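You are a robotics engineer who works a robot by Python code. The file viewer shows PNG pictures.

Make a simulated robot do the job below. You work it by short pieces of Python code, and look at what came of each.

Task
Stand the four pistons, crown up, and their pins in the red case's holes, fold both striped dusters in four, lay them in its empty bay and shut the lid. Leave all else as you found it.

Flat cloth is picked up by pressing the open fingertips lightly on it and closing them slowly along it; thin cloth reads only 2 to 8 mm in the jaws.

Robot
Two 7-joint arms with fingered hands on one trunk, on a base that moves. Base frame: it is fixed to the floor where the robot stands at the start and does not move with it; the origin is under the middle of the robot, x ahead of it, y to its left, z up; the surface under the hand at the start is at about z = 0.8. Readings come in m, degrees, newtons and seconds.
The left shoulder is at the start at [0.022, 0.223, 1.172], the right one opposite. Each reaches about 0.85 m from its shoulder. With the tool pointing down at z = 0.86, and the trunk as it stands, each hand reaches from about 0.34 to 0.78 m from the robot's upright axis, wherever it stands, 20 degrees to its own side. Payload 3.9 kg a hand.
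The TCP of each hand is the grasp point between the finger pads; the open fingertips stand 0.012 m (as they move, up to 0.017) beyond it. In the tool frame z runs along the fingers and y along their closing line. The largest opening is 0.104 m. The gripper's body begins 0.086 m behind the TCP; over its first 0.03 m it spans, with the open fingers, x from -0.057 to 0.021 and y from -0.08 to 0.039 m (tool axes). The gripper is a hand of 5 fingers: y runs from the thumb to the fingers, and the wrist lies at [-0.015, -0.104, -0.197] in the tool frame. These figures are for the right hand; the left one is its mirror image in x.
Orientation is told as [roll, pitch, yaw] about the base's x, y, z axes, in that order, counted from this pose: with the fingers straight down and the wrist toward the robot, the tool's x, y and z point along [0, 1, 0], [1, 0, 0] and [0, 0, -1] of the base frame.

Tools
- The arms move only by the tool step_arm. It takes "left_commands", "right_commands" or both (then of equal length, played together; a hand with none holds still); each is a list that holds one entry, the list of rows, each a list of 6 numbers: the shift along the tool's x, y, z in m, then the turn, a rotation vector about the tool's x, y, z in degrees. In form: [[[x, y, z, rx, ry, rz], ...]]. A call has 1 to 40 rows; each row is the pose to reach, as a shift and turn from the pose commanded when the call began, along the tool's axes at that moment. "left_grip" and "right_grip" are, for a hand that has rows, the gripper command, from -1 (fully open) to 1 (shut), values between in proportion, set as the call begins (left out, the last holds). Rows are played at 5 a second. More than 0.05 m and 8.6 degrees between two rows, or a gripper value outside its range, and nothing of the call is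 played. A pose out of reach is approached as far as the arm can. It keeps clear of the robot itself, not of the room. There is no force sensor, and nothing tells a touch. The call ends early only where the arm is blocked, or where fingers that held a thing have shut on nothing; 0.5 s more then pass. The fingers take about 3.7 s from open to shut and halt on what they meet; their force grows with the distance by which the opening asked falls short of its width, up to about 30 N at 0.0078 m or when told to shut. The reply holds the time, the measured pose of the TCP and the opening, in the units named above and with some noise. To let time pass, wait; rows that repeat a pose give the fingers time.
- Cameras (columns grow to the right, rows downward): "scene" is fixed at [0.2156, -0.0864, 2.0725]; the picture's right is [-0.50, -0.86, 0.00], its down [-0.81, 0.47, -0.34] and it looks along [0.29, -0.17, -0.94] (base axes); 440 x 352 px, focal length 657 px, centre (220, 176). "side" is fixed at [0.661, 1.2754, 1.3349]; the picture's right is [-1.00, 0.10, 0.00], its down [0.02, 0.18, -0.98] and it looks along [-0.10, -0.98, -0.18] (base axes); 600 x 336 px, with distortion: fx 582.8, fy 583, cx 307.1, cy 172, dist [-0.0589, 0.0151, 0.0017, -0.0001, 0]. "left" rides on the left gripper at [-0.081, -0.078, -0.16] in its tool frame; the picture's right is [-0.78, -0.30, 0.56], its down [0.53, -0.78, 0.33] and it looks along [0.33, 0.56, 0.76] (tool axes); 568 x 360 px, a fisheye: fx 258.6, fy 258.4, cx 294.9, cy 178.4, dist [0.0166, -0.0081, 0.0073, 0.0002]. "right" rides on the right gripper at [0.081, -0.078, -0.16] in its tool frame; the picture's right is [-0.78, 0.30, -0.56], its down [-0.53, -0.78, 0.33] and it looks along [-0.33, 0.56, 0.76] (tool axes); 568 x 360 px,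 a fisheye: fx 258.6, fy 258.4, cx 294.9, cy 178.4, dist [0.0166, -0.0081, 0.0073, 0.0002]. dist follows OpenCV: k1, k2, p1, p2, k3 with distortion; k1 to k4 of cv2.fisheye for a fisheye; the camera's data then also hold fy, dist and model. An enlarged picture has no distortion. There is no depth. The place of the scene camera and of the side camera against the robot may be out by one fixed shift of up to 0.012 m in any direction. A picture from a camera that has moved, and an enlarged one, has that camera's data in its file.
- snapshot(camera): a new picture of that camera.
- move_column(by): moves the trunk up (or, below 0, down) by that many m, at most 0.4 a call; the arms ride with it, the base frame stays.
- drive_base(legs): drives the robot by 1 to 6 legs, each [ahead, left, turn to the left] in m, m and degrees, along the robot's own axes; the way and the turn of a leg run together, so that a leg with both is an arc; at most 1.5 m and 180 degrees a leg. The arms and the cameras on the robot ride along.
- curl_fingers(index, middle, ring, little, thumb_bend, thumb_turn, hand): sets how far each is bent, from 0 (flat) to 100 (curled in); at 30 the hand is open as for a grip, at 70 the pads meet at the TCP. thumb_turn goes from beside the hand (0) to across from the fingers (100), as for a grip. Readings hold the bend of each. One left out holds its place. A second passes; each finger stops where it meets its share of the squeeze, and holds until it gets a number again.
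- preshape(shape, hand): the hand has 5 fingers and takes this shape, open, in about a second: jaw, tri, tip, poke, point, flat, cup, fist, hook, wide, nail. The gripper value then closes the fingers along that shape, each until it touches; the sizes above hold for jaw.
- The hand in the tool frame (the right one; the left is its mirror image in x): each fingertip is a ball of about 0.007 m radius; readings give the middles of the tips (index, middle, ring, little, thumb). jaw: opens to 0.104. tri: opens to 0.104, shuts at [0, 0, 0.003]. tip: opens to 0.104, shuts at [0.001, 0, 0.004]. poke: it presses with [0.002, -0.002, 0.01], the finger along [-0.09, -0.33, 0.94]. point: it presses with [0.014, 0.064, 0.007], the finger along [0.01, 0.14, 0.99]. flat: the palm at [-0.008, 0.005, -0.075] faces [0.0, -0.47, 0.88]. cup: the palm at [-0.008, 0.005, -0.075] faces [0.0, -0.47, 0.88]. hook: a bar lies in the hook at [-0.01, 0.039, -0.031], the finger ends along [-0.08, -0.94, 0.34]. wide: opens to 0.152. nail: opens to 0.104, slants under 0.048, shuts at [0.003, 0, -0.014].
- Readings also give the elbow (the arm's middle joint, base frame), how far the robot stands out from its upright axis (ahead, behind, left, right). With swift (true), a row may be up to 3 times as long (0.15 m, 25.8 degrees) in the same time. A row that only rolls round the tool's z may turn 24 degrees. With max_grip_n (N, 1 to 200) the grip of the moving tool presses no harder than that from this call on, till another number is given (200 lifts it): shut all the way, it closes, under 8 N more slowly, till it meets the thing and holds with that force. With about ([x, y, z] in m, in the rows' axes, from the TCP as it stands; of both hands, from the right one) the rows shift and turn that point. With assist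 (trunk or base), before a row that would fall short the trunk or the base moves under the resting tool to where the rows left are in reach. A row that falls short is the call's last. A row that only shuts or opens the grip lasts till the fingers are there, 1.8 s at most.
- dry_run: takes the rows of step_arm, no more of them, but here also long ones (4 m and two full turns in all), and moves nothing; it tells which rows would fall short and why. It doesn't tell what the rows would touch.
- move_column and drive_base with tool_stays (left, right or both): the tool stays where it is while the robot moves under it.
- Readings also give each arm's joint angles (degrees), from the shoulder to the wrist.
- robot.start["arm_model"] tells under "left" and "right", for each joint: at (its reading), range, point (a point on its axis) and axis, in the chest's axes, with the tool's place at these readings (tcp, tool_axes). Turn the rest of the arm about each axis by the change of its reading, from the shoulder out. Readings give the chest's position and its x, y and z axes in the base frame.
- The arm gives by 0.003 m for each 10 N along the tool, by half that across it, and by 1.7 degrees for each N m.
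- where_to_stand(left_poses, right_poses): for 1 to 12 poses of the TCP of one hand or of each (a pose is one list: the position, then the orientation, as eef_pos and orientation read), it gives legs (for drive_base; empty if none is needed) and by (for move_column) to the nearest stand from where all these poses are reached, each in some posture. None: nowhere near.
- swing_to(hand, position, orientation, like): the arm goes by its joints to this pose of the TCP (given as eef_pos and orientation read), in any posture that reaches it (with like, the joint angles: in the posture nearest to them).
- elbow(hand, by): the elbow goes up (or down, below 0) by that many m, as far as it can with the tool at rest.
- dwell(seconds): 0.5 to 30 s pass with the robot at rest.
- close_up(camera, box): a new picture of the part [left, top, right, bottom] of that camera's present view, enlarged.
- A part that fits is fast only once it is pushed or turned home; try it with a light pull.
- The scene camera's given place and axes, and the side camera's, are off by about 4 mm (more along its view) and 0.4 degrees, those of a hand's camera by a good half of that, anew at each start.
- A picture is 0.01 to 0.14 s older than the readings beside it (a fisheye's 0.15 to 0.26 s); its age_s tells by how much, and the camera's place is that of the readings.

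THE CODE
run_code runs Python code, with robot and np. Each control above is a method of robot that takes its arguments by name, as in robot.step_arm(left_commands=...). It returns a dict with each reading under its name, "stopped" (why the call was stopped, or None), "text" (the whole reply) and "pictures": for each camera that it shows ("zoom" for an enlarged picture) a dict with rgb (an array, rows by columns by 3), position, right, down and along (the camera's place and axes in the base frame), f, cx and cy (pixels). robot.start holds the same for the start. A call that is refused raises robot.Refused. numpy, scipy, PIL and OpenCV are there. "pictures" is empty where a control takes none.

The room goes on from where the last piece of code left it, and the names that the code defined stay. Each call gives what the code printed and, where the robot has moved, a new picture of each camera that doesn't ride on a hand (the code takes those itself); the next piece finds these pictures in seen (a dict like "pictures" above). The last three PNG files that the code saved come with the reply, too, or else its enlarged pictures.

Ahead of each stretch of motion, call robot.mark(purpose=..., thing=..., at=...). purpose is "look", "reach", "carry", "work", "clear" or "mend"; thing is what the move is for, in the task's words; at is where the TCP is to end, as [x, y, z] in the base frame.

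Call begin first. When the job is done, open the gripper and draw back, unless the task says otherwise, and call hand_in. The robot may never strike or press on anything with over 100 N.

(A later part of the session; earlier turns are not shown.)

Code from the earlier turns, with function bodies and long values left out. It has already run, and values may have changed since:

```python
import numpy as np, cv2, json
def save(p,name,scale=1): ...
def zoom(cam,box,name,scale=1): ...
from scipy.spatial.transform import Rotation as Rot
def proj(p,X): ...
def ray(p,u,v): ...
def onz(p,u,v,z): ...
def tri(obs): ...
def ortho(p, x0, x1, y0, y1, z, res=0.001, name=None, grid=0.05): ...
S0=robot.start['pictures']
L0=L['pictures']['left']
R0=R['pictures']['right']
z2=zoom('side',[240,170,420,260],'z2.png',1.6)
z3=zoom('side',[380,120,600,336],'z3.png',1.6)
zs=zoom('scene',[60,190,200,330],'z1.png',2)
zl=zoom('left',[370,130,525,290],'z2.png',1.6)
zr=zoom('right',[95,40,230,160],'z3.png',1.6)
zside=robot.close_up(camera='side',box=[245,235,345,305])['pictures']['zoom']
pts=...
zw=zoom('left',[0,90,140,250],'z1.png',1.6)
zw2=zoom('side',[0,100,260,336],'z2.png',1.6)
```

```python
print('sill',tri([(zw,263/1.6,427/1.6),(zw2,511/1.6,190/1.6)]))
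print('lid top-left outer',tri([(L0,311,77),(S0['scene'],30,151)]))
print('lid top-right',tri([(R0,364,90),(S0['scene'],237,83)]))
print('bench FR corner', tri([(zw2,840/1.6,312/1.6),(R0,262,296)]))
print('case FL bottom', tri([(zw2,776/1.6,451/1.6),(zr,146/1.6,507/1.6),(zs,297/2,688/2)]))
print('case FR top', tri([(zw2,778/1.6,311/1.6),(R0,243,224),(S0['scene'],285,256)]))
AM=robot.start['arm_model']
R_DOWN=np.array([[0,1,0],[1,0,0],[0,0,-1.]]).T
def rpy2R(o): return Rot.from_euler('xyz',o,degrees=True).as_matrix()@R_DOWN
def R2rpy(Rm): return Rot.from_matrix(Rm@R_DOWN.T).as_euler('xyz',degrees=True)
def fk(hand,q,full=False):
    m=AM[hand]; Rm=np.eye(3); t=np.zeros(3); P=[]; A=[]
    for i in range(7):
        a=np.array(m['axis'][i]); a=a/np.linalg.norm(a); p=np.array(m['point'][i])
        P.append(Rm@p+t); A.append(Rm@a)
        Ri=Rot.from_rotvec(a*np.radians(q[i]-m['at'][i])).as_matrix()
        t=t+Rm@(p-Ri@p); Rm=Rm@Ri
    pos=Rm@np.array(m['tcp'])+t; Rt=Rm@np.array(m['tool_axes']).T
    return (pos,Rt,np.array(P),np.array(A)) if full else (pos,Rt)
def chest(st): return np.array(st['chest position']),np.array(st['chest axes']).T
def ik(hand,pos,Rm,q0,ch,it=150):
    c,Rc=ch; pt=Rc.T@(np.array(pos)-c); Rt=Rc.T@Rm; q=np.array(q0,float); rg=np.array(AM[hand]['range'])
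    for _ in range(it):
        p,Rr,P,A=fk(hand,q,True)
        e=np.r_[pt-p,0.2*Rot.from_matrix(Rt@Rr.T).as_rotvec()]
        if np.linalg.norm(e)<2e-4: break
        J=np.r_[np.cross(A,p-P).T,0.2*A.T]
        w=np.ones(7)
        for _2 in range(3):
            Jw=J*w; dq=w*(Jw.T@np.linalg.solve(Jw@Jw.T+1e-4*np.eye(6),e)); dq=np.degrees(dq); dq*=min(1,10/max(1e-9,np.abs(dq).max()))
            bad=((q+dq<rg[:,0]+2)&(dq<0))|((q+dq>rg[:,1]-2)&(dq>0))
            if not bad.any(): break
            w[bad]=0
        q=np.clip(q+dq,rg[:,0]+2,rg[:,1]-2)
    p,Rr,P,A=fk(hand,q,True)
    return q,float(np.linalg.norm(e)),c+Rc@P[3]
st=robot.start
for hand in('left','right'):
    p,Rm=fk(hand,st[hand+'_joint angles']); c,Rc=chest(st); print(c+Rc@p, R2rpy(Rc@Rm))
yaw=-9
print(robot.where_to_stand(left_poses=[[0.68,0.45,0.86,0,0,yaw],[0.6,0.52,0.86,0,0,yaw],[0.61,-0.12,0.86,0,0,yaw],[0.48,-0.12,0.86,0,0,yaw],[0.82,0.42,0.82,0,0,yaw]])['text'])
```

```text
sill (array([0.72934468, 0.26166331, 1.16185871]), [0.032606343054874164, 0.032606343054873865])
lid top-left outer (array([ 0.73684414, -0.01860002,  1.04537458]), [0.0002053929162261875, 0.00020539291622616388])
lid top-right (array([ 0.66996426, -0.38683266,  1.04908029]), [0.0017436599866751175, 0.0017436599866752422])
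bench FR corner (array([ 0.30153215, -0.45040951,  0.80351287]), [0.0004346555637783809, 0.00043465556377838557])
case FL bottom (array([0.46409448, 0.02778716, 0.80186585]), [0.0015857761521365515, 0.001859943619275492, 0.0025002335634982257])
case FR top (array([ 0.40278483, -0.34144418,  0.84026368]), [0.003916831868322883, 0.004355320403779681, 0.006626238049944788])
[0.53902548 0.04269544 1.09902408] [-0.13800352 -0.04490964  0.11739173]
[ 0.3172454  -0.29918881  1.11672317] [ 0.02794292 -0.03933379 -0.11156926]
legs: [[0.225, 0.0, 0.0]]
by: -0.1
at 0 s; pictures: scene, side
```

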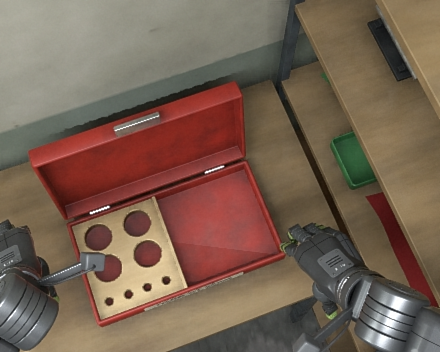

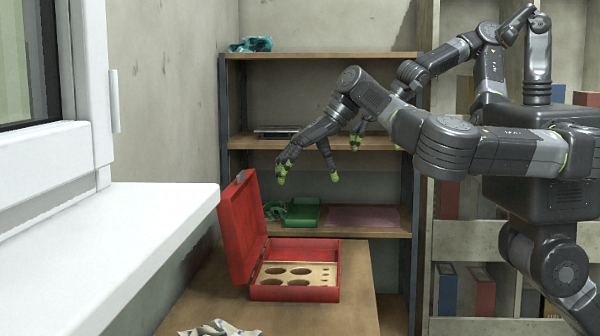

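```python
TH=-8.8
U=np.array([np.cos(np.radians(TH)),np.sin(np.radians(TH)),0]); V=np.array([-U[1],U[0],0]); Z=np.array([0,0,1.])
def uv(X): X=np.asarray(X); return np.array([X@U,X@V,X[2]])
def B(u,v,z): return u*U+v*V+z*Z
def onplane(p,u_,v_,n,d):
    D=ray(p,u_,v_); o=np.asarray(p['position']); return o+D*(d-o@n)/(D@n)
print('wall', uv(onz(S0['scene'],273,81,0.802)), uv(onz(L0,290,151,0.802)), uv(onz(z2 if False else L0,335,126,0.802)))
for px in [(245,422),(263,428)]:
    X=onplane(zw,px[0]/1.6,px[1]/1.6,U,0.83); print(X,uv(X))
for zz in (1.15,1.2,1.22,1.25):
    print(zz, uv(onz(zw2,511/1.6,190/1.6,zz)), uv(onz(zw2,270/1.6,186/1.6,zz)))
print('bench FL', uv(onz(zw,345/1.6,634/1.6,0.802)),'white thing', uv(onz(zw,333/1.6,760/1.6,0.8)),'leg',uv(onz(zw,476/1.6,634/1.6,0.0)),uv(onz(zw,345/1.6,725/1.6,0.0)))
for px in [(600,650),(630,612),(700,612),(620,750)]:
    print('base',onz(zw,px[0]/1.6,px[1]/1.6,0.2))
for px in [(372,590),(442,592)]: print('tray',uv(onz(zw,px[0]/1.6,px[1]/1.6,0.815)))
for px in [(216,293),(246,305)]: print('piston',onz(L0,*px,0.855),uv(onz(L0,*px,0.855)))
```

```text
wall [ 0.81696653 -0.40708793  0.802     ] [0.83729898 0.27883674 0.802     ] [0.83810943 0.15016141 0.802     ]
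[0.90701434 0.43361734 1.18227931] [0.83       0.56727331 1.18227931]
[0.90692816 0.43306066 1.15086196] [0.83       0.56671    1.15086196]
1.15 [0.64913136 0.45998024 1.15      ] [0.82842262 0.45534209 1.15      ]
1.2 [0.59747357 0.70376874 1.2       ] [0.72828152 0.70038482 1.2       ]
1.22 [0.57681045 0.80128414 1.22      ] [0.68822508 0.79840192 1.22      ]
1.25 [0.54581577 0.94755724 1.25      ] [0.62814042 0.94542756 1.25      ]
bench FL [0.37892483 0.74253244 0.802     ] white thing [0.14721993 0.76085709 0.8       ] leg [ 1.82022993e-01  8.05539337e-01 -2.22044605e-16] [-0.24144029  1.92530689  0.        ]
base [0.19127017 0.17390235 0.2       ]
base [0.26517868 0.0231213  0.2       ]
base [ 0.22441431 -0.14810417  0.2       ]
base [-0.02687266  0.26070365  0.2       ]
tray [0.47171223 0.61073577 0.815     ]
tray [0.43919454 0.37268471 0.815     ]
piston [0.61001891 0.42969071 0.855     ] [0.53710141 0.51795681 0.855     ]
piston [0.55712658 0.34353482 0.855     ] [0.49801234 0.42472334 0.855     ]
at 0 s; pictures: none, as the robot has not moved
```

```python
def RB(yaw,pitch=0,roll=0):  # orientation relative to the bench
    return Rot.from_euler('z',TH+yaw,degrees=True).as_matrix()@Rot.from_euler('xy',[roll,pitch],degrees=True).as_matrix()@R_DOWN
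def chest_at(u,v,head=0,dz=0):
    Rz=Rot.from_euler('z',TH+head,degrees=True).as_matrix()
    return B(u,v,0)+Rz@np.array([-0.018,0,1.1733+dz]), Rz@np.array(robot.start['chest axes']).T
qL0=robot.start['left_joint angles']; qR0=robot.start['right_joint angles']
T=[('left','pinFL',(0.49,0.59,0.845),0),('left','pistB',(0.63,0.56,0.845),0),('left','pinBR',(0.64,0.39,0.845),0),
('left','hBR',(0.62,-0.03,0.845),-55),('left','hFL',(0.555,0.05,0.845),-55),('left','p4',(0.494,-0.046,0.845),-30),('left','p1',(0.494,0.068,0.845),-30),
('left','yel',(0.77,0.48,0.815),0),('left','wF',(0.40,0.35,0.815),-45),('left','wB',(0.72,0.35,0.815),-30),
('right','wF',(0.40,0.12,0.815),45),('right','wB',(0.72,0.14,0.815),30),('right','wL',(0.5,0.35,0.815),70),('right','bay',(0.56,-0.17,0.82),0),('right','lid',(0.72,-0.08,1.05),0)]
for (u,v,dz) in [(0.1,0.2,0),(0.1,0.2,-0.08),(0.15,0.2,0),(0.15,0.2,-0.08),(0.12,0.15,-0.05)]:
    print(u,v,dz)
    for hand,n,p,y in T:
        q,e,el=ik(hand,B(*p),RB(y),qL0 if hand=='left' else [97,21.9,73.9,93.4,119.6,-94.1,113.7],chest_at(u,v,0,dz))
        print('  ',hand,n,round(e,4),q.round(0),uv(el).round(2))
```

```text
0.1 0.2 0
   left pinFL 0.0001 [  62.   88.  -86.  121. -137.   41. -125.] [0.15 0.75 1.16]
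   left pistB 0.0001 [  68.   65.  -81.   96. -127.   48. -136.] [0.26 0.71 1.11]
   left pinBR 0.0 [  71.   45.  -85.  100. -140.   64. -115.] [0.35 0.64 1.08]
   left hBR 0.0 [  74.  -14.  -86.   48. -115.   48. -169.] [0.42 0.32 1.08]
   left hFL 0.0 [  74.    6.  -90.   84. -126.   53. -149.] [0.43 0.44 1.07]
   left p4 0.0 [  74.  -15.  -96.   78. -142.   71. -108.] [0.42 0.32 1.07]
   left p1 0.0 [  73.    5.  -95.  101. -145.   74. -107.] [0.43 0.43 1.06]
   left yel 0.0 [  72.   34.  -81.   58. -122.   46. -147.] [0.39 0.59 1.08]
   left wF 0.0 [  58.   66.  -92.  137. -149.   48. -138.] [0.25 0.71 1.09]
   left wB 0.0001 [  71.   32.  -83.   70. -112.   43. -169.] [0.39 0.58 1.07]
   right wF 0.0 [ -3.  13. -21. 136.  22. -90. -12.] [ 0.11 -0.09  0.85]
   right wB 0.0 [ 49.   8. -35.  67.  32. -66.  -2.] [ 0.37 -0.06  0.96]
   right wL 0.0001 [ 33.  -7. -45.  90.  30. -80. -17.] [0.3  0.03 0.9 ]
   right bay 0.0 [  9.  44.  -3. 108.  37. -72.  15.] [ 0.17 -0.25  0.94]
   right lid 0.0 [ 73.  38. -43.  81.  49. -88.  26.] [ 0.38 -0.21  1.1 ]
0.1 0.2 -0.08
   left pinFL 0.0 [  70.   93.  -79.  126. -121.   51. -136.] [0.13 0.75 1.09]
   left pistB 0.0 [  74.   68.  -76.  100. -119.   58. -141.] [0.26 0.72 1.05]
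   left pinBR 0.0 [  78.   46.  -80.  105. -132.   72. -118.] [0.35 0.65 1.04]
   left hBR 0.0 [  81.  -13.  -82.   54. -113.   56. -167.] [0.43 0.33 1.04]
   left hFL 0.0001 [  80.    6.  -84.   89. -120.   61. -150.] [0.44 0.44 1.02]
   left p4 0.0 [  83.  -15.  -90.   82. -134.   77. -109.] [0.43 0.32 1.04]
   left p1 0.0 [  81.    5.  -89.  106. -136.   81. -108.] [0.44 0.43 1.03]
   left yel 0.0 [  78.   38.  -78.   64. -120.   55. -148.] [0.39 0.61 1.03]
   left wF 0.0145 [  90.   67. -109.  141. -128.   47. -140.] [0.27 0.72 1.08]
   left wB 0.0 [  76.   35.  -78.   76. -111.   53. -168.] [0.39 0.59 1.02]
   right wF 0.014 [  20.   25.  -30.  140.   38. -100.   11.] [ 0.23 -0.15  0.81]
   right wB 0.0 [ 57.  12. -39.  73.  38. -74.   5.] [ 0.39 -0.08  0.92]
   right wL 0.0 [ 43.  -6. -47.  95.  37. -88.  -8.] [0.34 0.03 0.85]
   right bay 0.0001 [ 17.  54.  -6. 114.  46. -79.  23.] [ 0.19 -0.29  0.91]
   right lid 0.0 [ 86.  37. -48.  76.  55. -93.  25.] [ 0.39 -0.21  1.08]
0.15 0.2 0
   left pinFL 0.0 [  60.   96.  -89.  129. -144.   39. -120.] [0.16 0.75 1.18]
   left pistB 0.0 [  66.   72.  -82.  107. -132.   48. -130.] [0.28 0.73 1.12]
   left pinBR 0.0 [  69.   50.  -86.  112. -144.   68. -108.] [0.38 0.66 1.09]
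   left hBR 0.0001 [  74.  -10.  -90.   65. -123.   51. -154.] [0.48 0.35 1.07]
   left hFL 0.0001 [  73.    7.  -92.   95. -133.   57. -139.] [0.48 0.45 1.06]
   left p4 0.0 [  74.  -16.  -99.   86. -144.   77. -100.] [0.46 0.32 1.07]
   left p1 0.0002 [  73.    4.  -98.  109. -148.   80. -100.] [0.48 0.43 1.06]
   left yel 0.0001 [  70.   43.  -82.   75. -129.   49. -136.] [0.41 0.63 1.08]
   left wF 0.0124 [  62.   68. -104.  142. -158.   46. -131.] [0.29 0.72 1.1 ]
   left wB 0.0 [  70.   39.  -84.   85. -121.   45. -157.] [0.42 0.62 1.07]
   right wF 0.0162 [ -9.  14. -22. 140.  20. -89. -12.] [ 0.13 -0.09  0.86]
   right wB 0.0001 [ 41.  11. -33.  82.  28. -72.   2.] [ 0.39 -0.07  0.93]
   right wL 0.0 [ 26.  -7. -47.  99.  24. -84. -14.] [0.31 0.03 0.88]
   right bay 0.0 [ -2.  39.   8. 117.  36. -75.  12.] [ 0.17 -0.23  0.92]
   right lid 0.0 [ 68.  43. -39.  95.  50. -93.  31.] [ 0.4  -0.24  1.08]
0.15 0.2 -0.08
   left pinFL 0.0 [  69.  102.  -81.  134. -123.   48. -134.] [0.13 0.75 1.11]
   left pistB 0.0001 [  73.   75.  -77.  112. -121.   58. -136.] [0.27 0.74 1.06]
   left pinBR 0.0 [  77.   51.  -81.  116. -134.   76. -112.] [0.38 0.67 1.04]
   left hBR 0.0 [  81.   -9.  -84.   69. -118.   59. -154.] [0.49 0.35 1.03]
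   left hFL 0.0 [  80.    7.  -86.   99. -125.   65. -140.] [0.49 0.45 1.02]
   left p4 0.0 [  83.  -16.  -92.   90. -135.   83. -102.] [0.48 0.32 1.04]
   left p1 0.0 [  81.    4.  -90.  113. -137.   86. -100.] [0.49 0.42 1.03]
   left yel 0.0002 [  76.   46.  -79.   81. -124.   58. -139.] [0.4  0.65 1.03]
   left wF 0.0454 [ 115.   63. -139.  141. -126.   33. -136.] [0.33 0.71 1.14]
   left wB 0.0 [  75.   41.  -79.   90. -116.   54. -158.] [0.42 0.63 1.02]
   right wF 0.0443 [  22.   27.  -35.  141.   42. -101.   17.] [ 0.29 -0.16  0.82]
   right wB 0.0 [ 50.  15. -37.  88.  35. -81.   9.] [ 0.42 -0.09  0.89]
   right wL 0.0 [ 38.  -6. -50. 105.  33. -92.  -3.] [0.37 0.03 0.84]
   right bay 0.0 [  4.  53.   7. 123.  46. -81.  22.] [ 0.2  -0.28  0.9 ]
   right lid 0.0 [ 81.  42. -42.  90.  55. -99.  30.] [ 0.42 -0.23  1.06]
0.12 0.15 -0.05
   left pinFL 0.0001 [  66.   99.  -83.  121. -119.   39. -143.] [0.11 0.7  1.14]
   left pistB 0.0 [  71.   74.  -78.   99. -117.   50. -147.] [0.25 0.68 1.09]
   left pinBR 0.0 [  74.   55.  -81.  108. -133.   66. -120.] [0.34 0.63 1.06]
   left hBR 0.0001 [  78.   -2.  -85.   71. -117.   55. -159.] [0.46 0.35 1.05]
   left hFL 0.0 [  77.   15.  -86.   99. -124.   60. -147.] [0.45 0.44 1.04]
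   left p4 0.0 [  79.   -6.  -93.   96. -139.   79. -104.] [0.46 0.32 1.05]
   left p1 0.0 [  77.   14.  -91.  116. -141.   81. -106.] [0.45 0.43 1.04]
   left yel 0.0 [  74.   44.  -78.   67. -118.   50. -151.] [0.38 0.59 1.05]
   left wF 0.0115 [  80.   81. -107.  141. -130.   39. -152.] [0.21 0.69 1.1 ]
   left wB 0.0 [  79.   43.  -89.   80. -105.   44. -169.] [0.39 0.58 1.06]
   right wF 0.0 [   9.   13.  -37.  141.   17. -100.    5.] [ 0.2  -0.13  0.8 ]
   right wB 0.0001 [ 52.   6. -40.  74.  30. -73.   8.] [ 0.4  -0.09  0.92]
   right wL 0.0 [ 39. -12. -51.  89.  30. -83.  -7.] [0.34 0.01 0.88]
   right bay 0.0001 [ 12.  43.  -5. 120.  35. -84.  24.] [ 0.2  -0.29  0.89]
   right lid 0.0 [ 80.  34. -45.  85.  50. -96.  33.] [ 0.42 -0.24  1.07]
at 0 s; pictures: none, as the robot has not moved
```

```python
def brief(r):
    for h in('left','right'):
        Rm=rpy2R(r[h+'_orientation'])
        rel=Rot.from_matrix(Rot.from_euler('z',-TH,degrees=True).as_matrix()@Rm@R_DOWN.T).as_euler('xyz',degrees=True)
        print(h,'uvz',uv(r[h+'_eef_pos']).round(4),'rpy(bench)',rel.round(1),'w',r[h+'_width'],'q',r[h+'_joint angles'],'elb',uv(r[h+'_elbow']).round(2))
    print('t',r['time'],'stopped',r['stopped'],'base',r['robot x, y, heading'],'chest',r['chest position'])
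robot.mark(purpose='reach',thing='pistons and pins on the tray',at=[0.668,0.141,1.098])
r=robot.drive_base(legs=[[0.115,0.188,-8.8]],tool_stays='right')
print(r['text']); brief(r); ST=r
L1=robot.snapshot(camera='left')['pictures']['left']; R1=robot.snapshot(camera='right')['pictures']['right']
save(L1,'l.png',2); save(R1,'r.png',2)
```

```text
time: 5.0
left_eef_pos: [0.667, 0.13, 1.099]
left_orientation: [0.0, 0.0, -8.4]
left_width: 0.1036
left_shape: jaw
left_bend: [30.0, 30.0, 30.0, 30.0, 30.0, 97.0]
left_fingertips: [[-0.0064, 0.0583, 0.0028], [0.01, 0.058, 0.0043], [0.0276, 0.0606, -0.0005], [0.0427, 0.0572, -0.0192], [-0.0005, -0.0586, 0.0022]]
left_joint angles: [97.0, 22.0, -73.9, 93.4, -119.6, 94.2, -113.8]
left_elbow: [0.504, 0.444, 1.203]
right_eef_pos: [0.3188, -0.3097, 1.1147]
right_orientation: [0.2, 0.0, 0.0]
right_width: 0.1037
right_shape: jaw
right_bend: [30.0, 30.0, 30.0, 30.0, 30.0, 97.0]
right_fingertips: [[0.0061, 0.0577, 0.0024], [-0.0113, 0.0593, 0.0042], [-0.0279, 0.0601, -0.0004], [-0.0425, 0.0576, -0.0198], [-0.0001, -0.0595, 0.0012]]
right_joint angles: [59.3, 131.6, -45.2, 126.9, 121.3, -54.5, -5.3]
right_elbow: [-0.085, -0.283, 1.297]
trunk travel left (down, up): [-0.288, 0.103]
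robot x, y, heading: [0.1299, 0.1677, -8.6]
stands out: [0.62, 0.38, 0.4, 0.55]
chest position: [0.1093, 0.1691, 1.1733]
chest axes: [[0.9884, -0.1468, -0.0398], [0.147, 0.9891, 0.0018], [0.0391, -0.0077, 0.9992]]
left uvz [0.6393 0.2305 1.099 ] rpy(bench) [0.  0.  0.4] w 0.1036 q [97.0, 22.0, -73.9, 93.4, -119.6, 94.2, -113.8] elb [0.43 0.52 1.2 ]
right uvz [ 0.3624 -0.2573  1.1147] rpy(bench) [0.2 0.  8.8] w 0.1037 q [59.3, 131.6, -45.2, 126.9, 121.3, -54.5, -5.3] elb [-0.04 -0.29  1.3 ]
t 5.0 stopped None base [0.1299, 0.1677, -8.6] chest [0.1093, 0.1691, 1.1733]
at 5 s; pictures: scene, side, l.png, r.png
```

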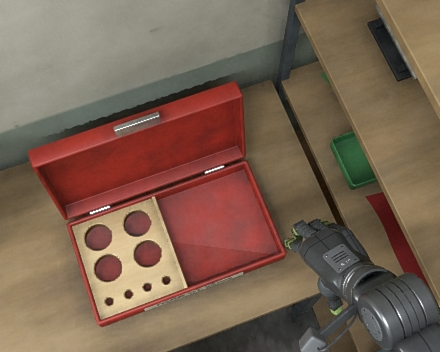

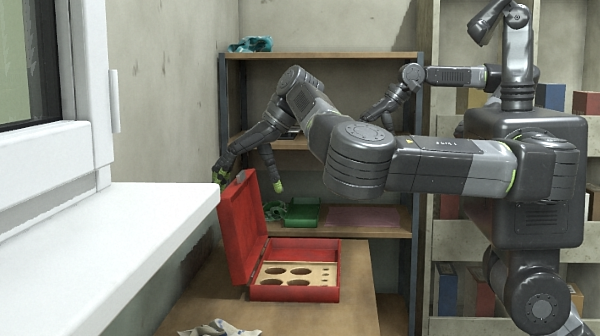

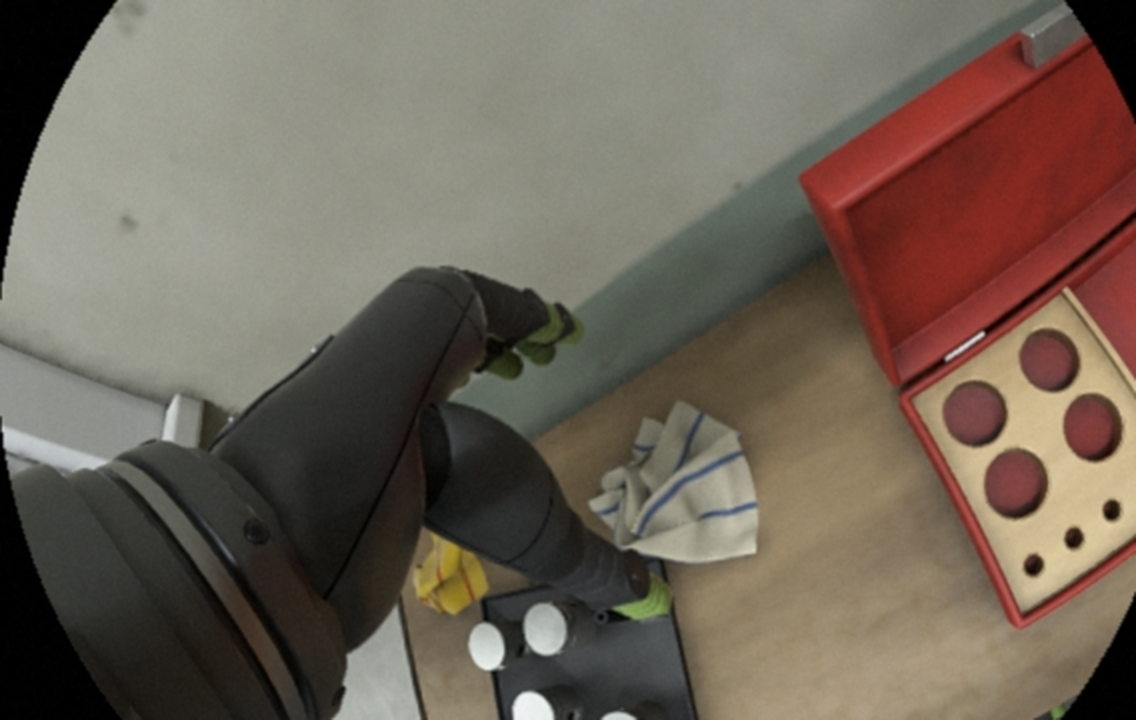

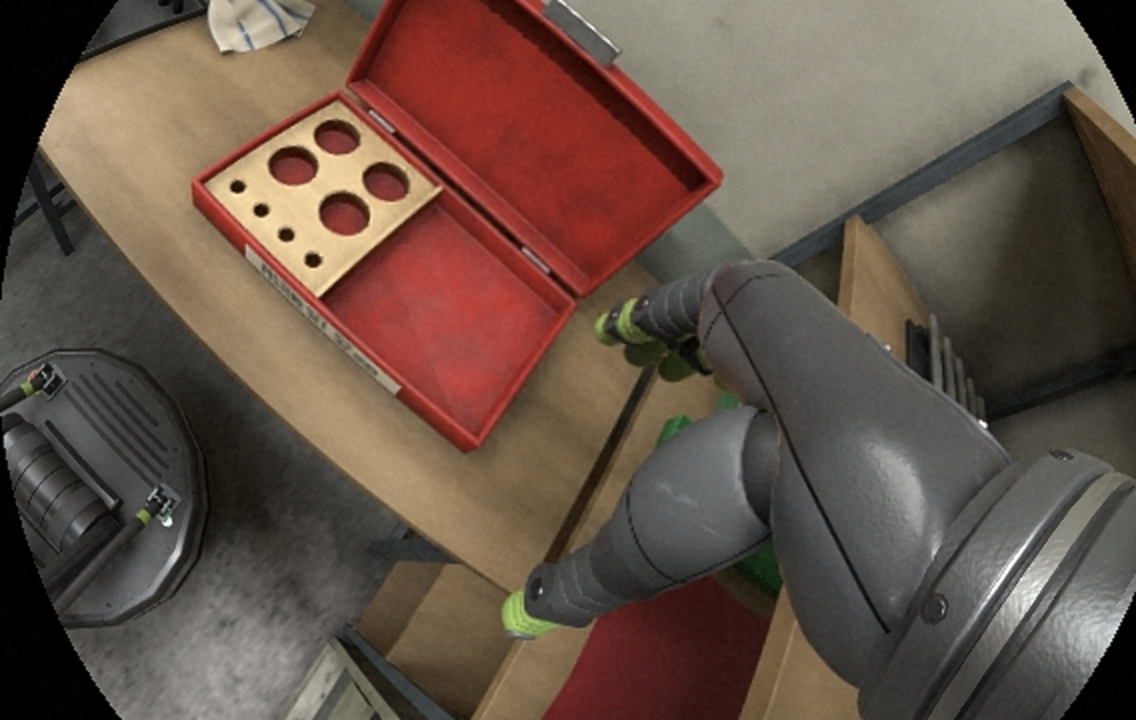

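```python
zt1=zoom('left',[225,270,355,360],'z1.png',1.6)
zh1=zoom('left',[450,150,568,300],'z2.png',1.6)
zs1=zoom('scene',[65,195,195,325],'z3.png',2)
zr1=robot.close_up(camera='right',box=[95,40,230,160])['pictures']['zoom']
zr1t=robot.close_up(camera='right',box=[40,0,160,50])['pictures']['zoom']
zy1=robot.close_up(camera='left',box=[195,255,255,315])['pictures']['zoom']
zw1=robot.close_up(camera='left',box=[288,192,388,292])['pictures']['zoom']
```

```text
at 5 s; pictures: z1.png, z2.png, z3.png
```

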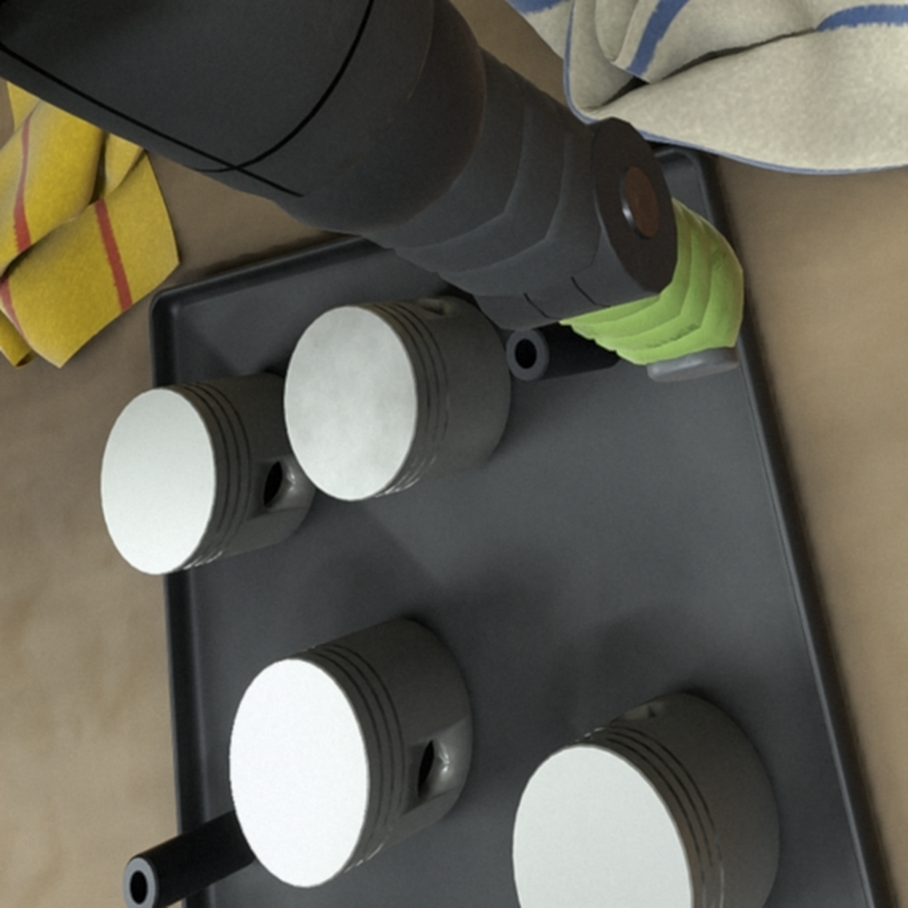

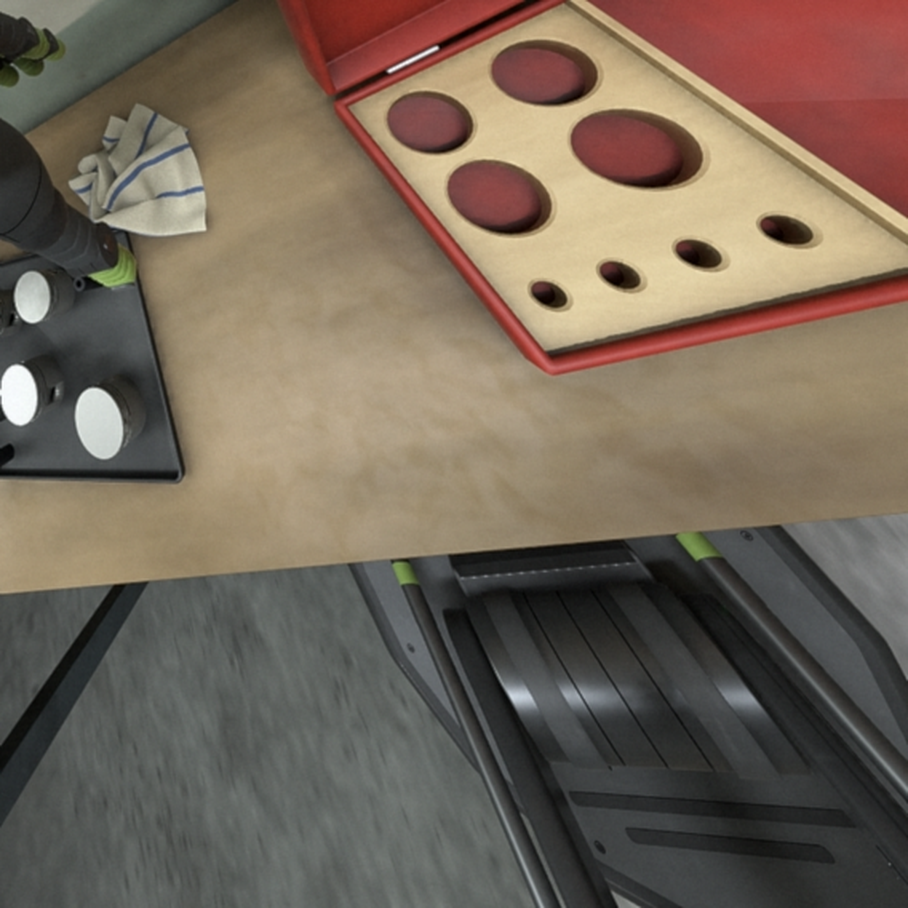

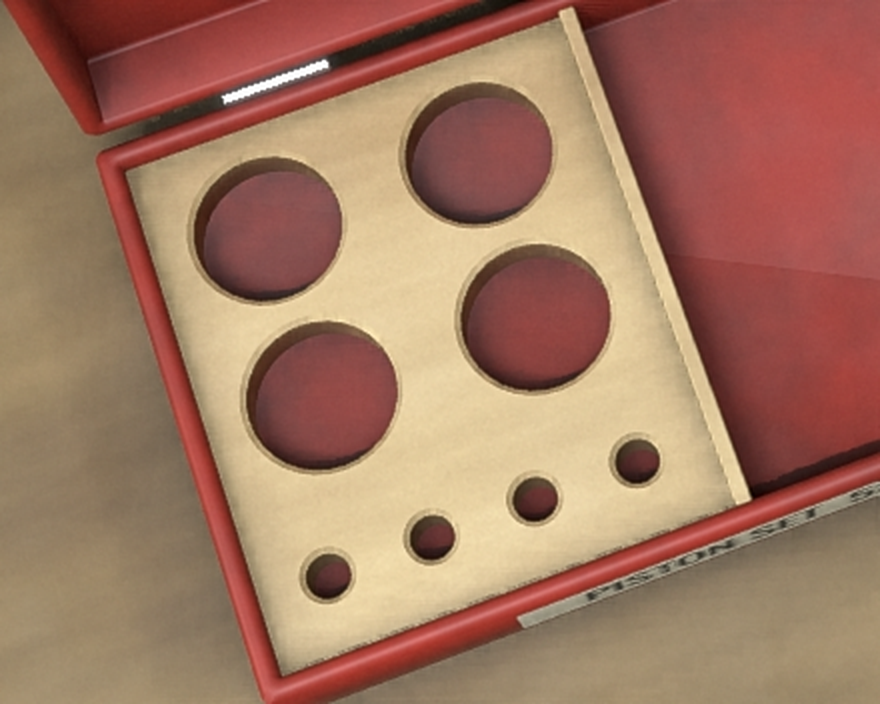

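```python
from scipy.ndimage import map_coordinates, gaussian_filter
from scipy.optimize import least_squares
def orthob(p,u0,u1,v0,v1,z,res=0.001,name=None,grid=0.05):
    Rz=Rot.from_euler('z',-TH,degrees=True).as_matrix()
    q=dict(p)
    for k in('position','right','down','along'): q[k]=Rz@np.asarray(p[k])
    return ortho(q,u0,u1,v0,v1,z,res,name,grid)
def edgepts(p,C,r,dr=0.003,sign=0,n=72,ch=None,thr=0.3,arc=None):
    im=np.asarray(p['rgb']).astype(float); g=im.mean(2) if ch is None else im@np.array(ch); g=gaussian_filter(g,0.8)
    out=[];S=[]
    rs=np.linspace(r-dr,r+dr,61)
    for a in np.linspace(0,2*np.pi,n,endpoint=False):
        if arc is not None and not arc(np.degrees(a)): continue
        d=np.cos(a)*U+np.sin(a)*V
        px=proj(p,C[None]+rs[:,None]*d[None])
        if not np.isfinite(px).all() or px.min()<1 or px[:,0].max()>g.shape[1]-1 or px[:,1].max()>g.shape[0]-1: continue
        pr=map_coordinates(g,[px[:,1]-.5,px[:,0]-.5],order=3,prefilter=False); gr=np.gradient(pr)
        s=np.abs(gr) if sign==0 else sign*gr
        i=int(np.argmax(s[2:-2]))+2
        w=np.clip(s[max(0,i-4):i+5]-0.5*s[i],0,None)
        if s[i]<=0: continue
        out.append((px[max(0,i-4):i+5]*w[:,None]).sum(0)/w.sum()); S.append(s[i])
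    out=np.array(out);S=np.array(S)
    return out[S>thr*np.median(S)]
def fitcirc(p,pts,z,r=None):
    P=np.array([onz(p,a,b,z) for a,b in pts])[:,:2]; c0=P.mean(0)
    if r is None:
        s=least_squares(lambda x:np.linalg.norm(P-x[:2],axis=1)-x[2],[*c0,np.linalg.norm(P-c0,axis=1).mean()],loss='cauchy',f_scale=0.0002); rr=s.x[2]
    else:
        s=least_squares(lambda x:np.linalg.norm(P-x[:2],axis=1)-r,c0,loss='cauchy',f_scale=0.0002); rr=r
    return np.array([s.x[0],s.x[1],z]),rr,float(np.median(np.abs(s.fun)))
def circ(p,C,r,dr=0.003,sign=0,it=3,**k):
    C=np.array(C,float)
    for i in range(it):
        pts=edgepts(p,C,r,dr if i==0 else min(dr,0.0012),sign,**k); C,r,e=fitcirc(p,pts,C[2])
    return C,r,e,pts
for n,px in dict(A=(157,480),Bk=(350,402),C=(300,770),D=(603,870)).items():
    C=onz(zt1,px[0]/1.6,px[1]/1.6,0.855); C,r_,e,_=circ(zt1,C,0.026,0.005,-1); print(n,uv(C).round(4),round(r_,4),round(e,5))
for n,px in dict(C=(215,364),D=(286,392)).items():
    C=onz(z3 if False else L0,*dict(C=(216.5,293),D=(245.5,305))[n],0.855); C,r_,e,_=circ(L0,C,0.026,0.005,-1); print(n,'from start',uv(C).round(4),round(r_,4),round(e,5))
print('pin',uv(onz(zt1,527/1.6,355/1.6,0.85)),uv(onz(zt1,140/1.6,886/1.6,0.85)))
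for n,px in dict(p1=(328,575),p2=(431,537),p3=(534,498),p4=(637,460),BL=(268,230),BR=(478,154),FL=(322,397),FR=(536,318)).items():
    C=onz(zs1,px[0]/2,px[1]/2,0.823); r0=0.0075 if n[0]=='p' else 0.027
    C,r_,e,_=circ(zs1,C,r0,0.002,1,ch=[0,1,0]); print(n,uv(C).round(4),round(r_,4),round(e,5))
orthob(zs1,0.44,0.68,-0.1,0.12,0.823,0.00025,'o1.png',0.02)
orthob(zt1,0.42,0.8,0.3,0.68,0.855,0.0004,'o2.png',0.02)
save(zy1,'z1.png',1.5)
```

```text
A [0.6197 0.5552 0.855 ] 0.0256 5e-05
Bk [0.6179 0.4726 0.855 ] 0.0256 6e-05
C [0.5366 0.5182 0.855 ] 0.0256 4e-05
D [0.4972 0.4275 0.855 ] 0.0256 3e-05
C from start [0.5359 0.5183 0.855 ] 0.0264 0.00027
D from start [0.497  0.4276 0.855 ] 0.0262 0.00016
pin [0.61067758 0.40999218 0.85      ] [0.52203879 0.59066298 0.85      ]
p1 [0.4887 0.0695 0.823 ] 0.0079 3e-05
p2 [0.4883 0.0315 0.823 ] 0.0079 3e-05
p3 [ 0.4878 -0.0066  0.823 ] 0.0079 4e-05
p4 [ 0.4874 -0.0447  0.823 ] 0.0079 3e-05
BL [0.6156 0.051  0.823 ] 0.0268 5e-05
BR [ 0.6146 -0.0291  0.823 ] 0.0268 5e-05
FL [0.5505 0.0518 0.823 ] 0.0268 4e-05
FR [ 0.5496 -0.0284  0.823 ] 0.0268 4e-05
at 5 s; pictures: o1.png, o2.png, z1.png
```

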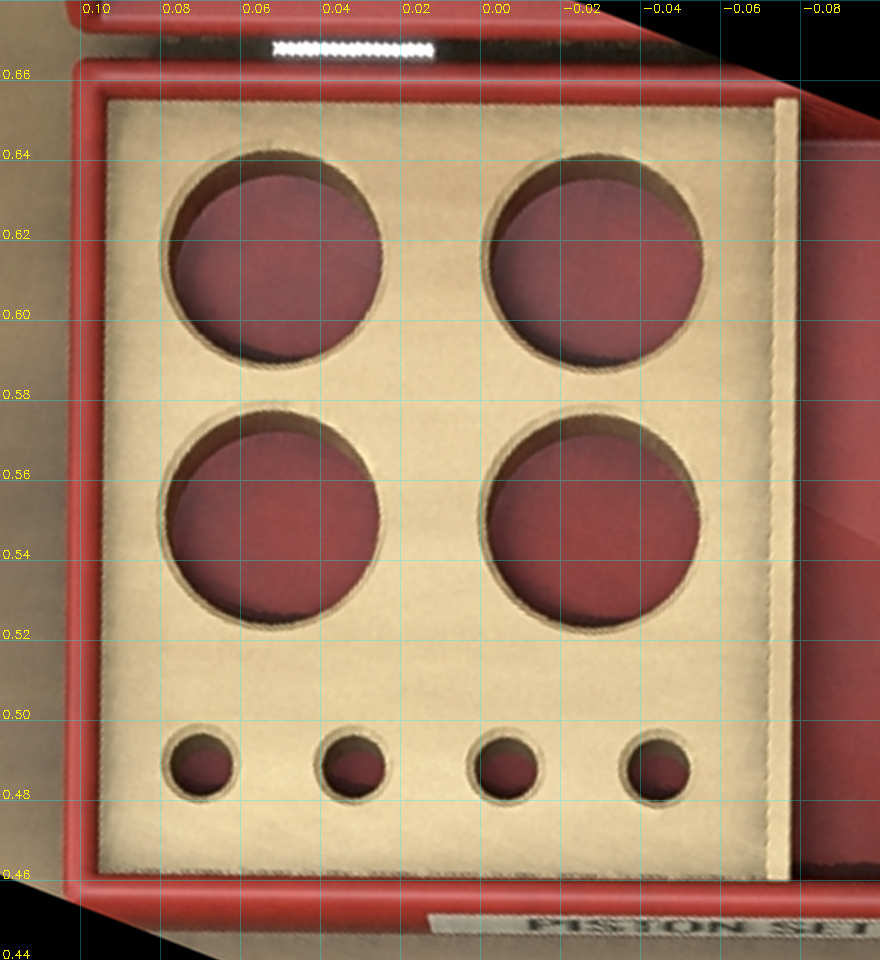

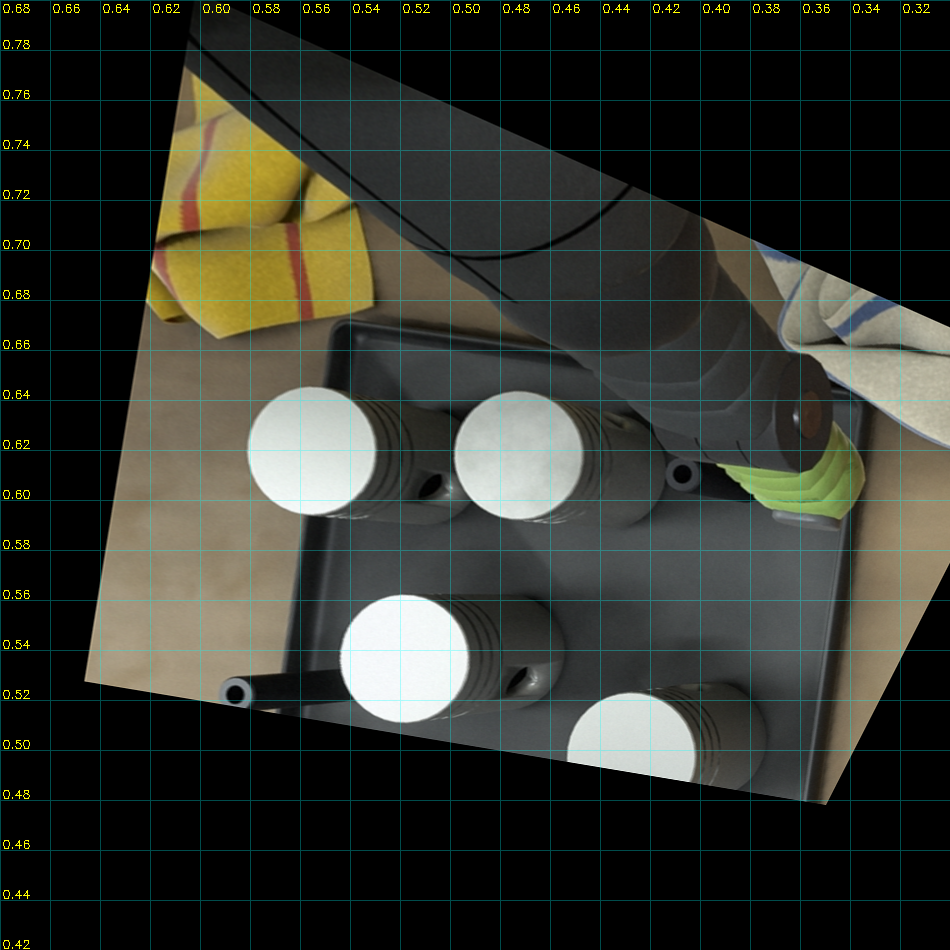

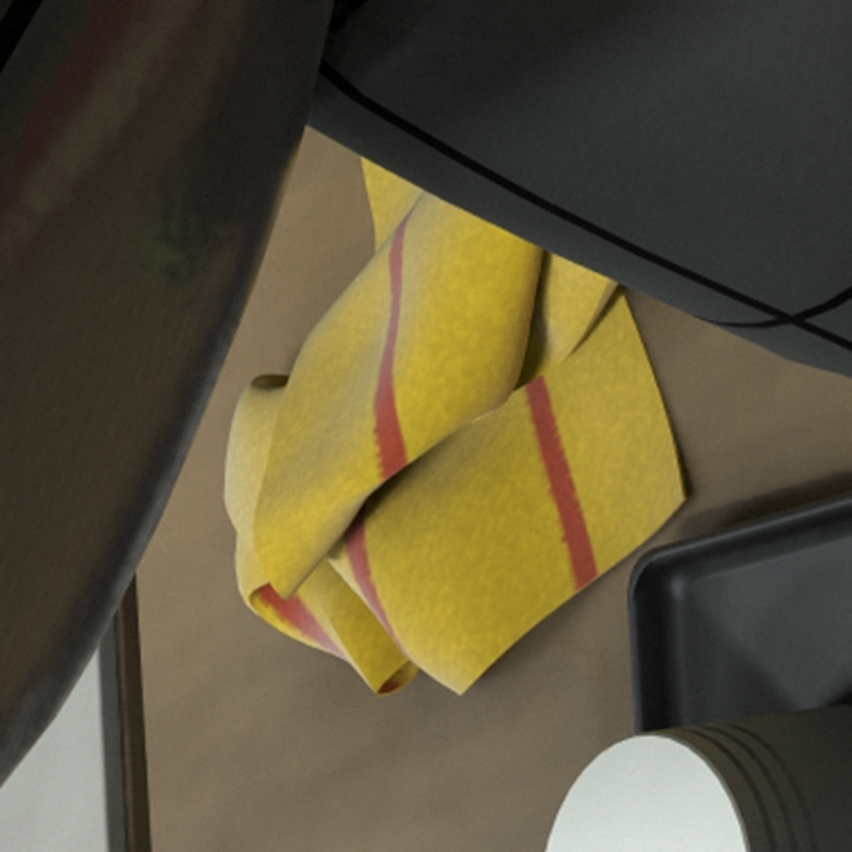

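```python
robot.mark(purpose='reach',thing='first piston',at=list(B(0.497,0.4275,0.843)))
r=robot.preshape(shape='tri',hand='left'); ST=r
print(r['left_bend'],r['left_fingertips'],r['left_width'])
zoom('side',[200,90,320,210],'z1.png',1.6)
zoom('left',[200,110,360,330],'z2.png',1.4)
```

```text
[31.0, 30.0, 93.0, 93.0, 30.0, 97.0] [[-0.0076, 0.0583, 0.0026], [0.0078, 0.0596, 0.0043], [0.0262, -0.0059, -0.0529], [0.0364, -0.0089, -0.0573], [-0.0005, -0.0586, 0.0022]] 0.1021
at 6 s; pictures: scene, side, z1.png, z2.png
```

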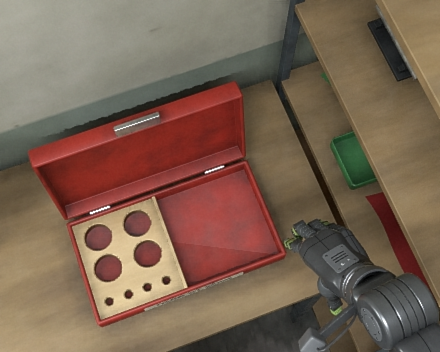

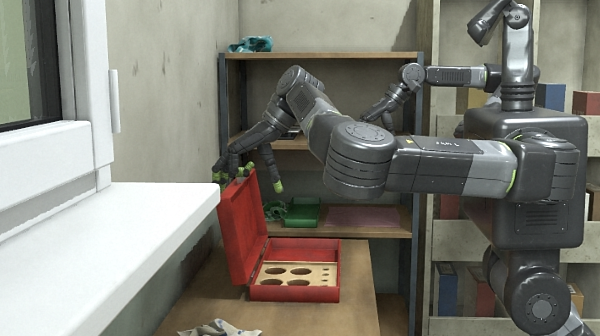

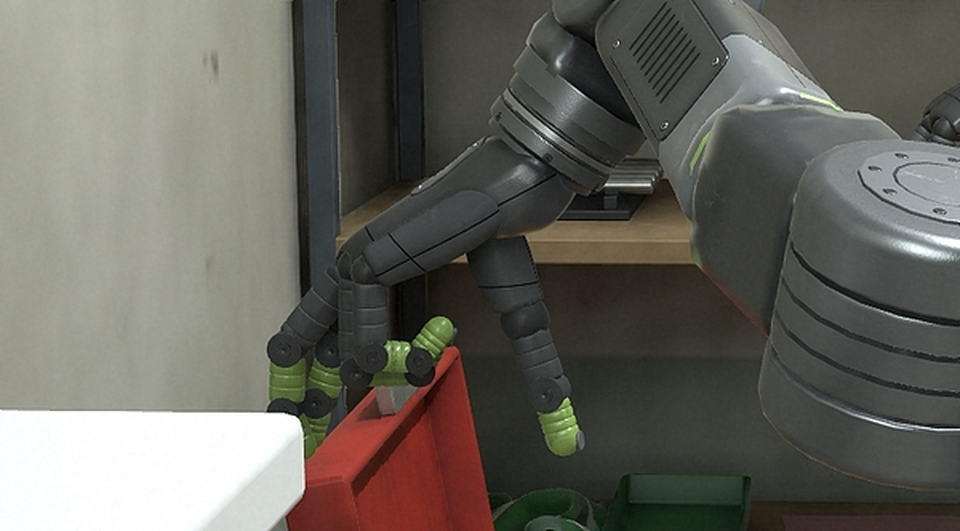

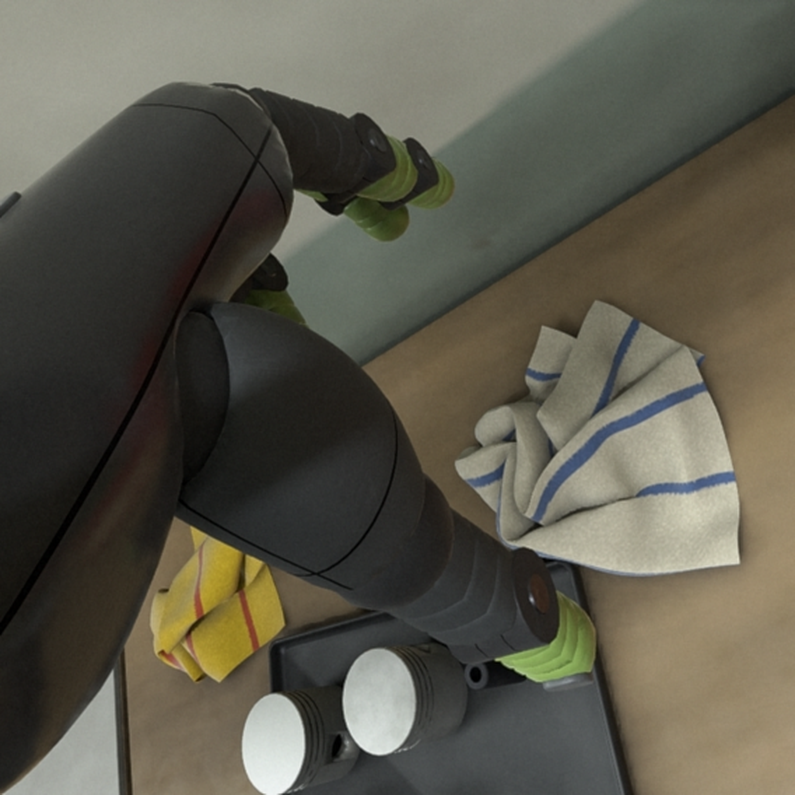

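```python
from scipy.spatial.transform import Slerp
def pose_of(r,h): return np.array(r[h+'_eef_pos'],float), rpy2R(r[h+'_orientation'])
CMD={h:pose_of(ST,h) for h in('left','right')}
def gw(w): return float(np.clip(1-2*w/0.104,-1,1))
def dense(start,wps,rad=0.03):
    # polyline through the waypoints with rounded corners; returns positions and rotations
    P=[np.array(start[0],float)]+[np.array(w[0],float) for w in wps]
    Rs=[start[1]]
    for w in wps: Rs.append(w[1] if len(w)>1 and w[1] is not None else Rs[-1])
    n=len(P); sl=Slerp(np.arange(n),Rot.from_matrix(np.array(Rs)))
    lin=lambda s: P[min(int(s),n-2)]+(s-min(int(s),n-2))*(P[min(int(s),n-2)+1]-P[min(int(s),n-2)])
    Ls=[max(np.linalg.norm(P[i+1]-P[i]),1e-9) for i in range(n-1)]
    S=np.linspace(0,n-1,200*(n-1)+1); out=np.array([lin(s) for s in S])
    for i in range(1,n-1):
        rr=wps[i-1][2] if len(wps[i-1])>2 else rad
        if rr<=0: continue
        a=min(0.5,rr/Ls[i-1]); b=min(0.5,rr/Ls[i]); A_=lin(i-a); C_=lin(i+b)
        m=(S>=i-a)&(S<=i+b); t=np.where(S[m]<i,0.5*(S[m]-(i-a))/a,0.5+0.5*(S[m]-i)/b)[:,None]
        out[m]=(1-t)**2*A_+2*t*(1-t)*P[i]+t*t*C_
    return out,sl(S)
def costs(P,Rr,v,w):
    dp=np.linalg.norm(np.diff(P,axis=0),axis=1)/v; dr=np.degrees((Rr[:-1].inv()*Rr[1:]).magnitude())/w
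    return np.r_[0,np.cumsum(np.maximum(np.maximum(dp,dr),1e-9))]
def profile(total,ease=(2,2),n=None):
    a,b=ease
    if n is None: n=max(1,int(np.ceil(total+(a+b)/2)))
    t=np.linspace(0,n,n*50+1); vel=np.ones_like(t)
    if a>0: vel=np.minimum(vel,(t+0.01)/a)
    if b>0: vel=np.minimum(vel,(n-t+0.01)/b)
    s=np.r_[0,np.cumsum((vel[1:]+vel[:-1])/2)]; s/=s[-1]
    return s[50::50]
def sample(P,Rr,c,fr):
    idx=np.interp(fr*c[-1],c,np.arange(len(c)))
    pos=np.stack([np.interp(idx,np.arange(len(c)),P[:,k]) for k in range(3)],1)
    return [(pos[i],Rr[int(round(idx[i]))].as_matrix()) for i in range(len(fr))]
def torows(h,poses):
    p0,R0_=CMD[h]
    return [[*map(float,R0_.T@(p-p0)),*map(float,Rot.from_matrix(R0_.T@Rm).as_rotvec(degrees=True))] for p,Rm in poses]
def plan(left=None,right=None,v=0.044,w=7.5,rad=0.03,ease=(2,2),hold=0,pre=0,n=None):
    D={}
    for h,wps in(('left',left),('right',right)):
        if wps is not None:
            P,Rr=dense(CMD[h],wps,rad); D[h]=(P,Rr,costs(P,Rr,v,w))
    tot=max(d[2][-1] for d in D.values()); n0=max(1,int(np.ceil(tot+sum(ease)/2))); fr=profile(tot,ease,max(n0,n or 0))
    out={h:sample(*d,fr) for h,d in D.items()}
    return {h:[CMD[h]]*pre+o+[o[-1]]*hold for h,o in out.items()}
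LOG=[]
def play(pl,lg=None,rg=None,quiet=False,**kw):
    global ST
    args={h+'_commands':[torows(h,ps)] for h,ps in pl.items()}
    if lg is not None: args['left_grip']=lg
    if rg is not None: args['right_grip']=rg
    r=robot.step_arm(**args,**kw); ST=r
    for h,ps in pl.items():
        m=pose_of(r,h); e=m[0]-ps[-1][0]; er=Rot.from_matrix(m[1]@ps[-1][1].T).as_rotvec(degrees=True)
        CMD[h]=ps[-1] if r['stopped'] is None else m
        if not quiet: print(h,len(ps),'rows ->',uv(m[0]).round(4),'err mm',(uv(e)*1000).round(1),'deg',er.round(1),'w',r[h+'_width'],'q',np.round(r[h+'_joint angles']).astype(int).tolist())
    if r['stopped']: print('STOPPED',r['stopped']); print(r['text'])
    return r
def go(left=None,right=None,lg=None,rg=None,v=0.044,w=7.5,rad=0.03,ease=(2,2),hold=0,pre=0,n=None,**kw):
    return play(plan(left,right,v,w,rad,ease,hold,pre,n),lg,rg,**kw)
def dry(left=None,right=None,**k):
    pl=plan(left,right,**k); r=robot.dry_run(**{h+'_commands':[torows(h,ps)] for h,ps in pl.items()}); print(r['text']); return r
def grip(h,g,rows=1,**kw):
    return play({h:[CMD[h]]*rows},**{('lg' if h=='left' else 'rg'):g},**kw)
def mark(p,t,X): robot.mark(purpose=p,thing=t,at=[float(x) for x in X])
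def snap(c): return robot.snapshot(camera=c)['pictures'][c]
def zoomat(cam,X,half,name=None,scale=1.5,p=None):
    p=p or snap(cam); c=proj(p,np.array(X)); H,W=p['rgb'].shape[:2]
    box=[int(np.clip(c[0]-half,0,W-8)),int(np.clip(c[1]-half,0,H-8)),int(np.clip(c[0]+half,8,W)),int(np.clip(c[1]+half,8,H))]
    z=robot.close_up(camera=cam,box=box)['pictures']['zoom']
    if name: save(z,name,scale)
    return z
wp=[(B(0.497,0.4275,0.96),RB(-30)),(B(0.497,0.4275,0.895),RB(-30))]
dry(wp)
mark('reach','first piston',B(0.497,0.4275,0.852))
r=go(wp,lg=gw(0.076),rad=0.05)
print(r['left_fingertips'])
L2=snap('left'); save(L2,'l.png',2)
zp=zoomat('left',B(0.497,0.4275,0.855),60,'z1.png')
```

```text
every row is in reach
left fingertips at the last pose, as now bent (base frame): [[0.597, 0.305, 0.892], [0.609, 0.317, 0.891], [0.567, 0.371, 0.947], [0.573, 0.382, 0.952], [0.511, 0.384, 0.893]]
left 10 rows -> [0.4975 0.4283 0.895 ] err mm [0.5 0.8 0. ] deg [-0.2 -0.1  0.1] w 0.0768 q [66, 74, -77, 127, -121, 50, -150]
[[-0.009, 0.045, 0.0042], [0.0096, 0.0455, 0.0045], [0.0248, -0.0072, -0.0547], [0.0369, -0.0085, -0.0626], [-0.0001, -0.0462, 0.0031]]
at 9 s; pictures: scene, side, l.png, z1.png
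```

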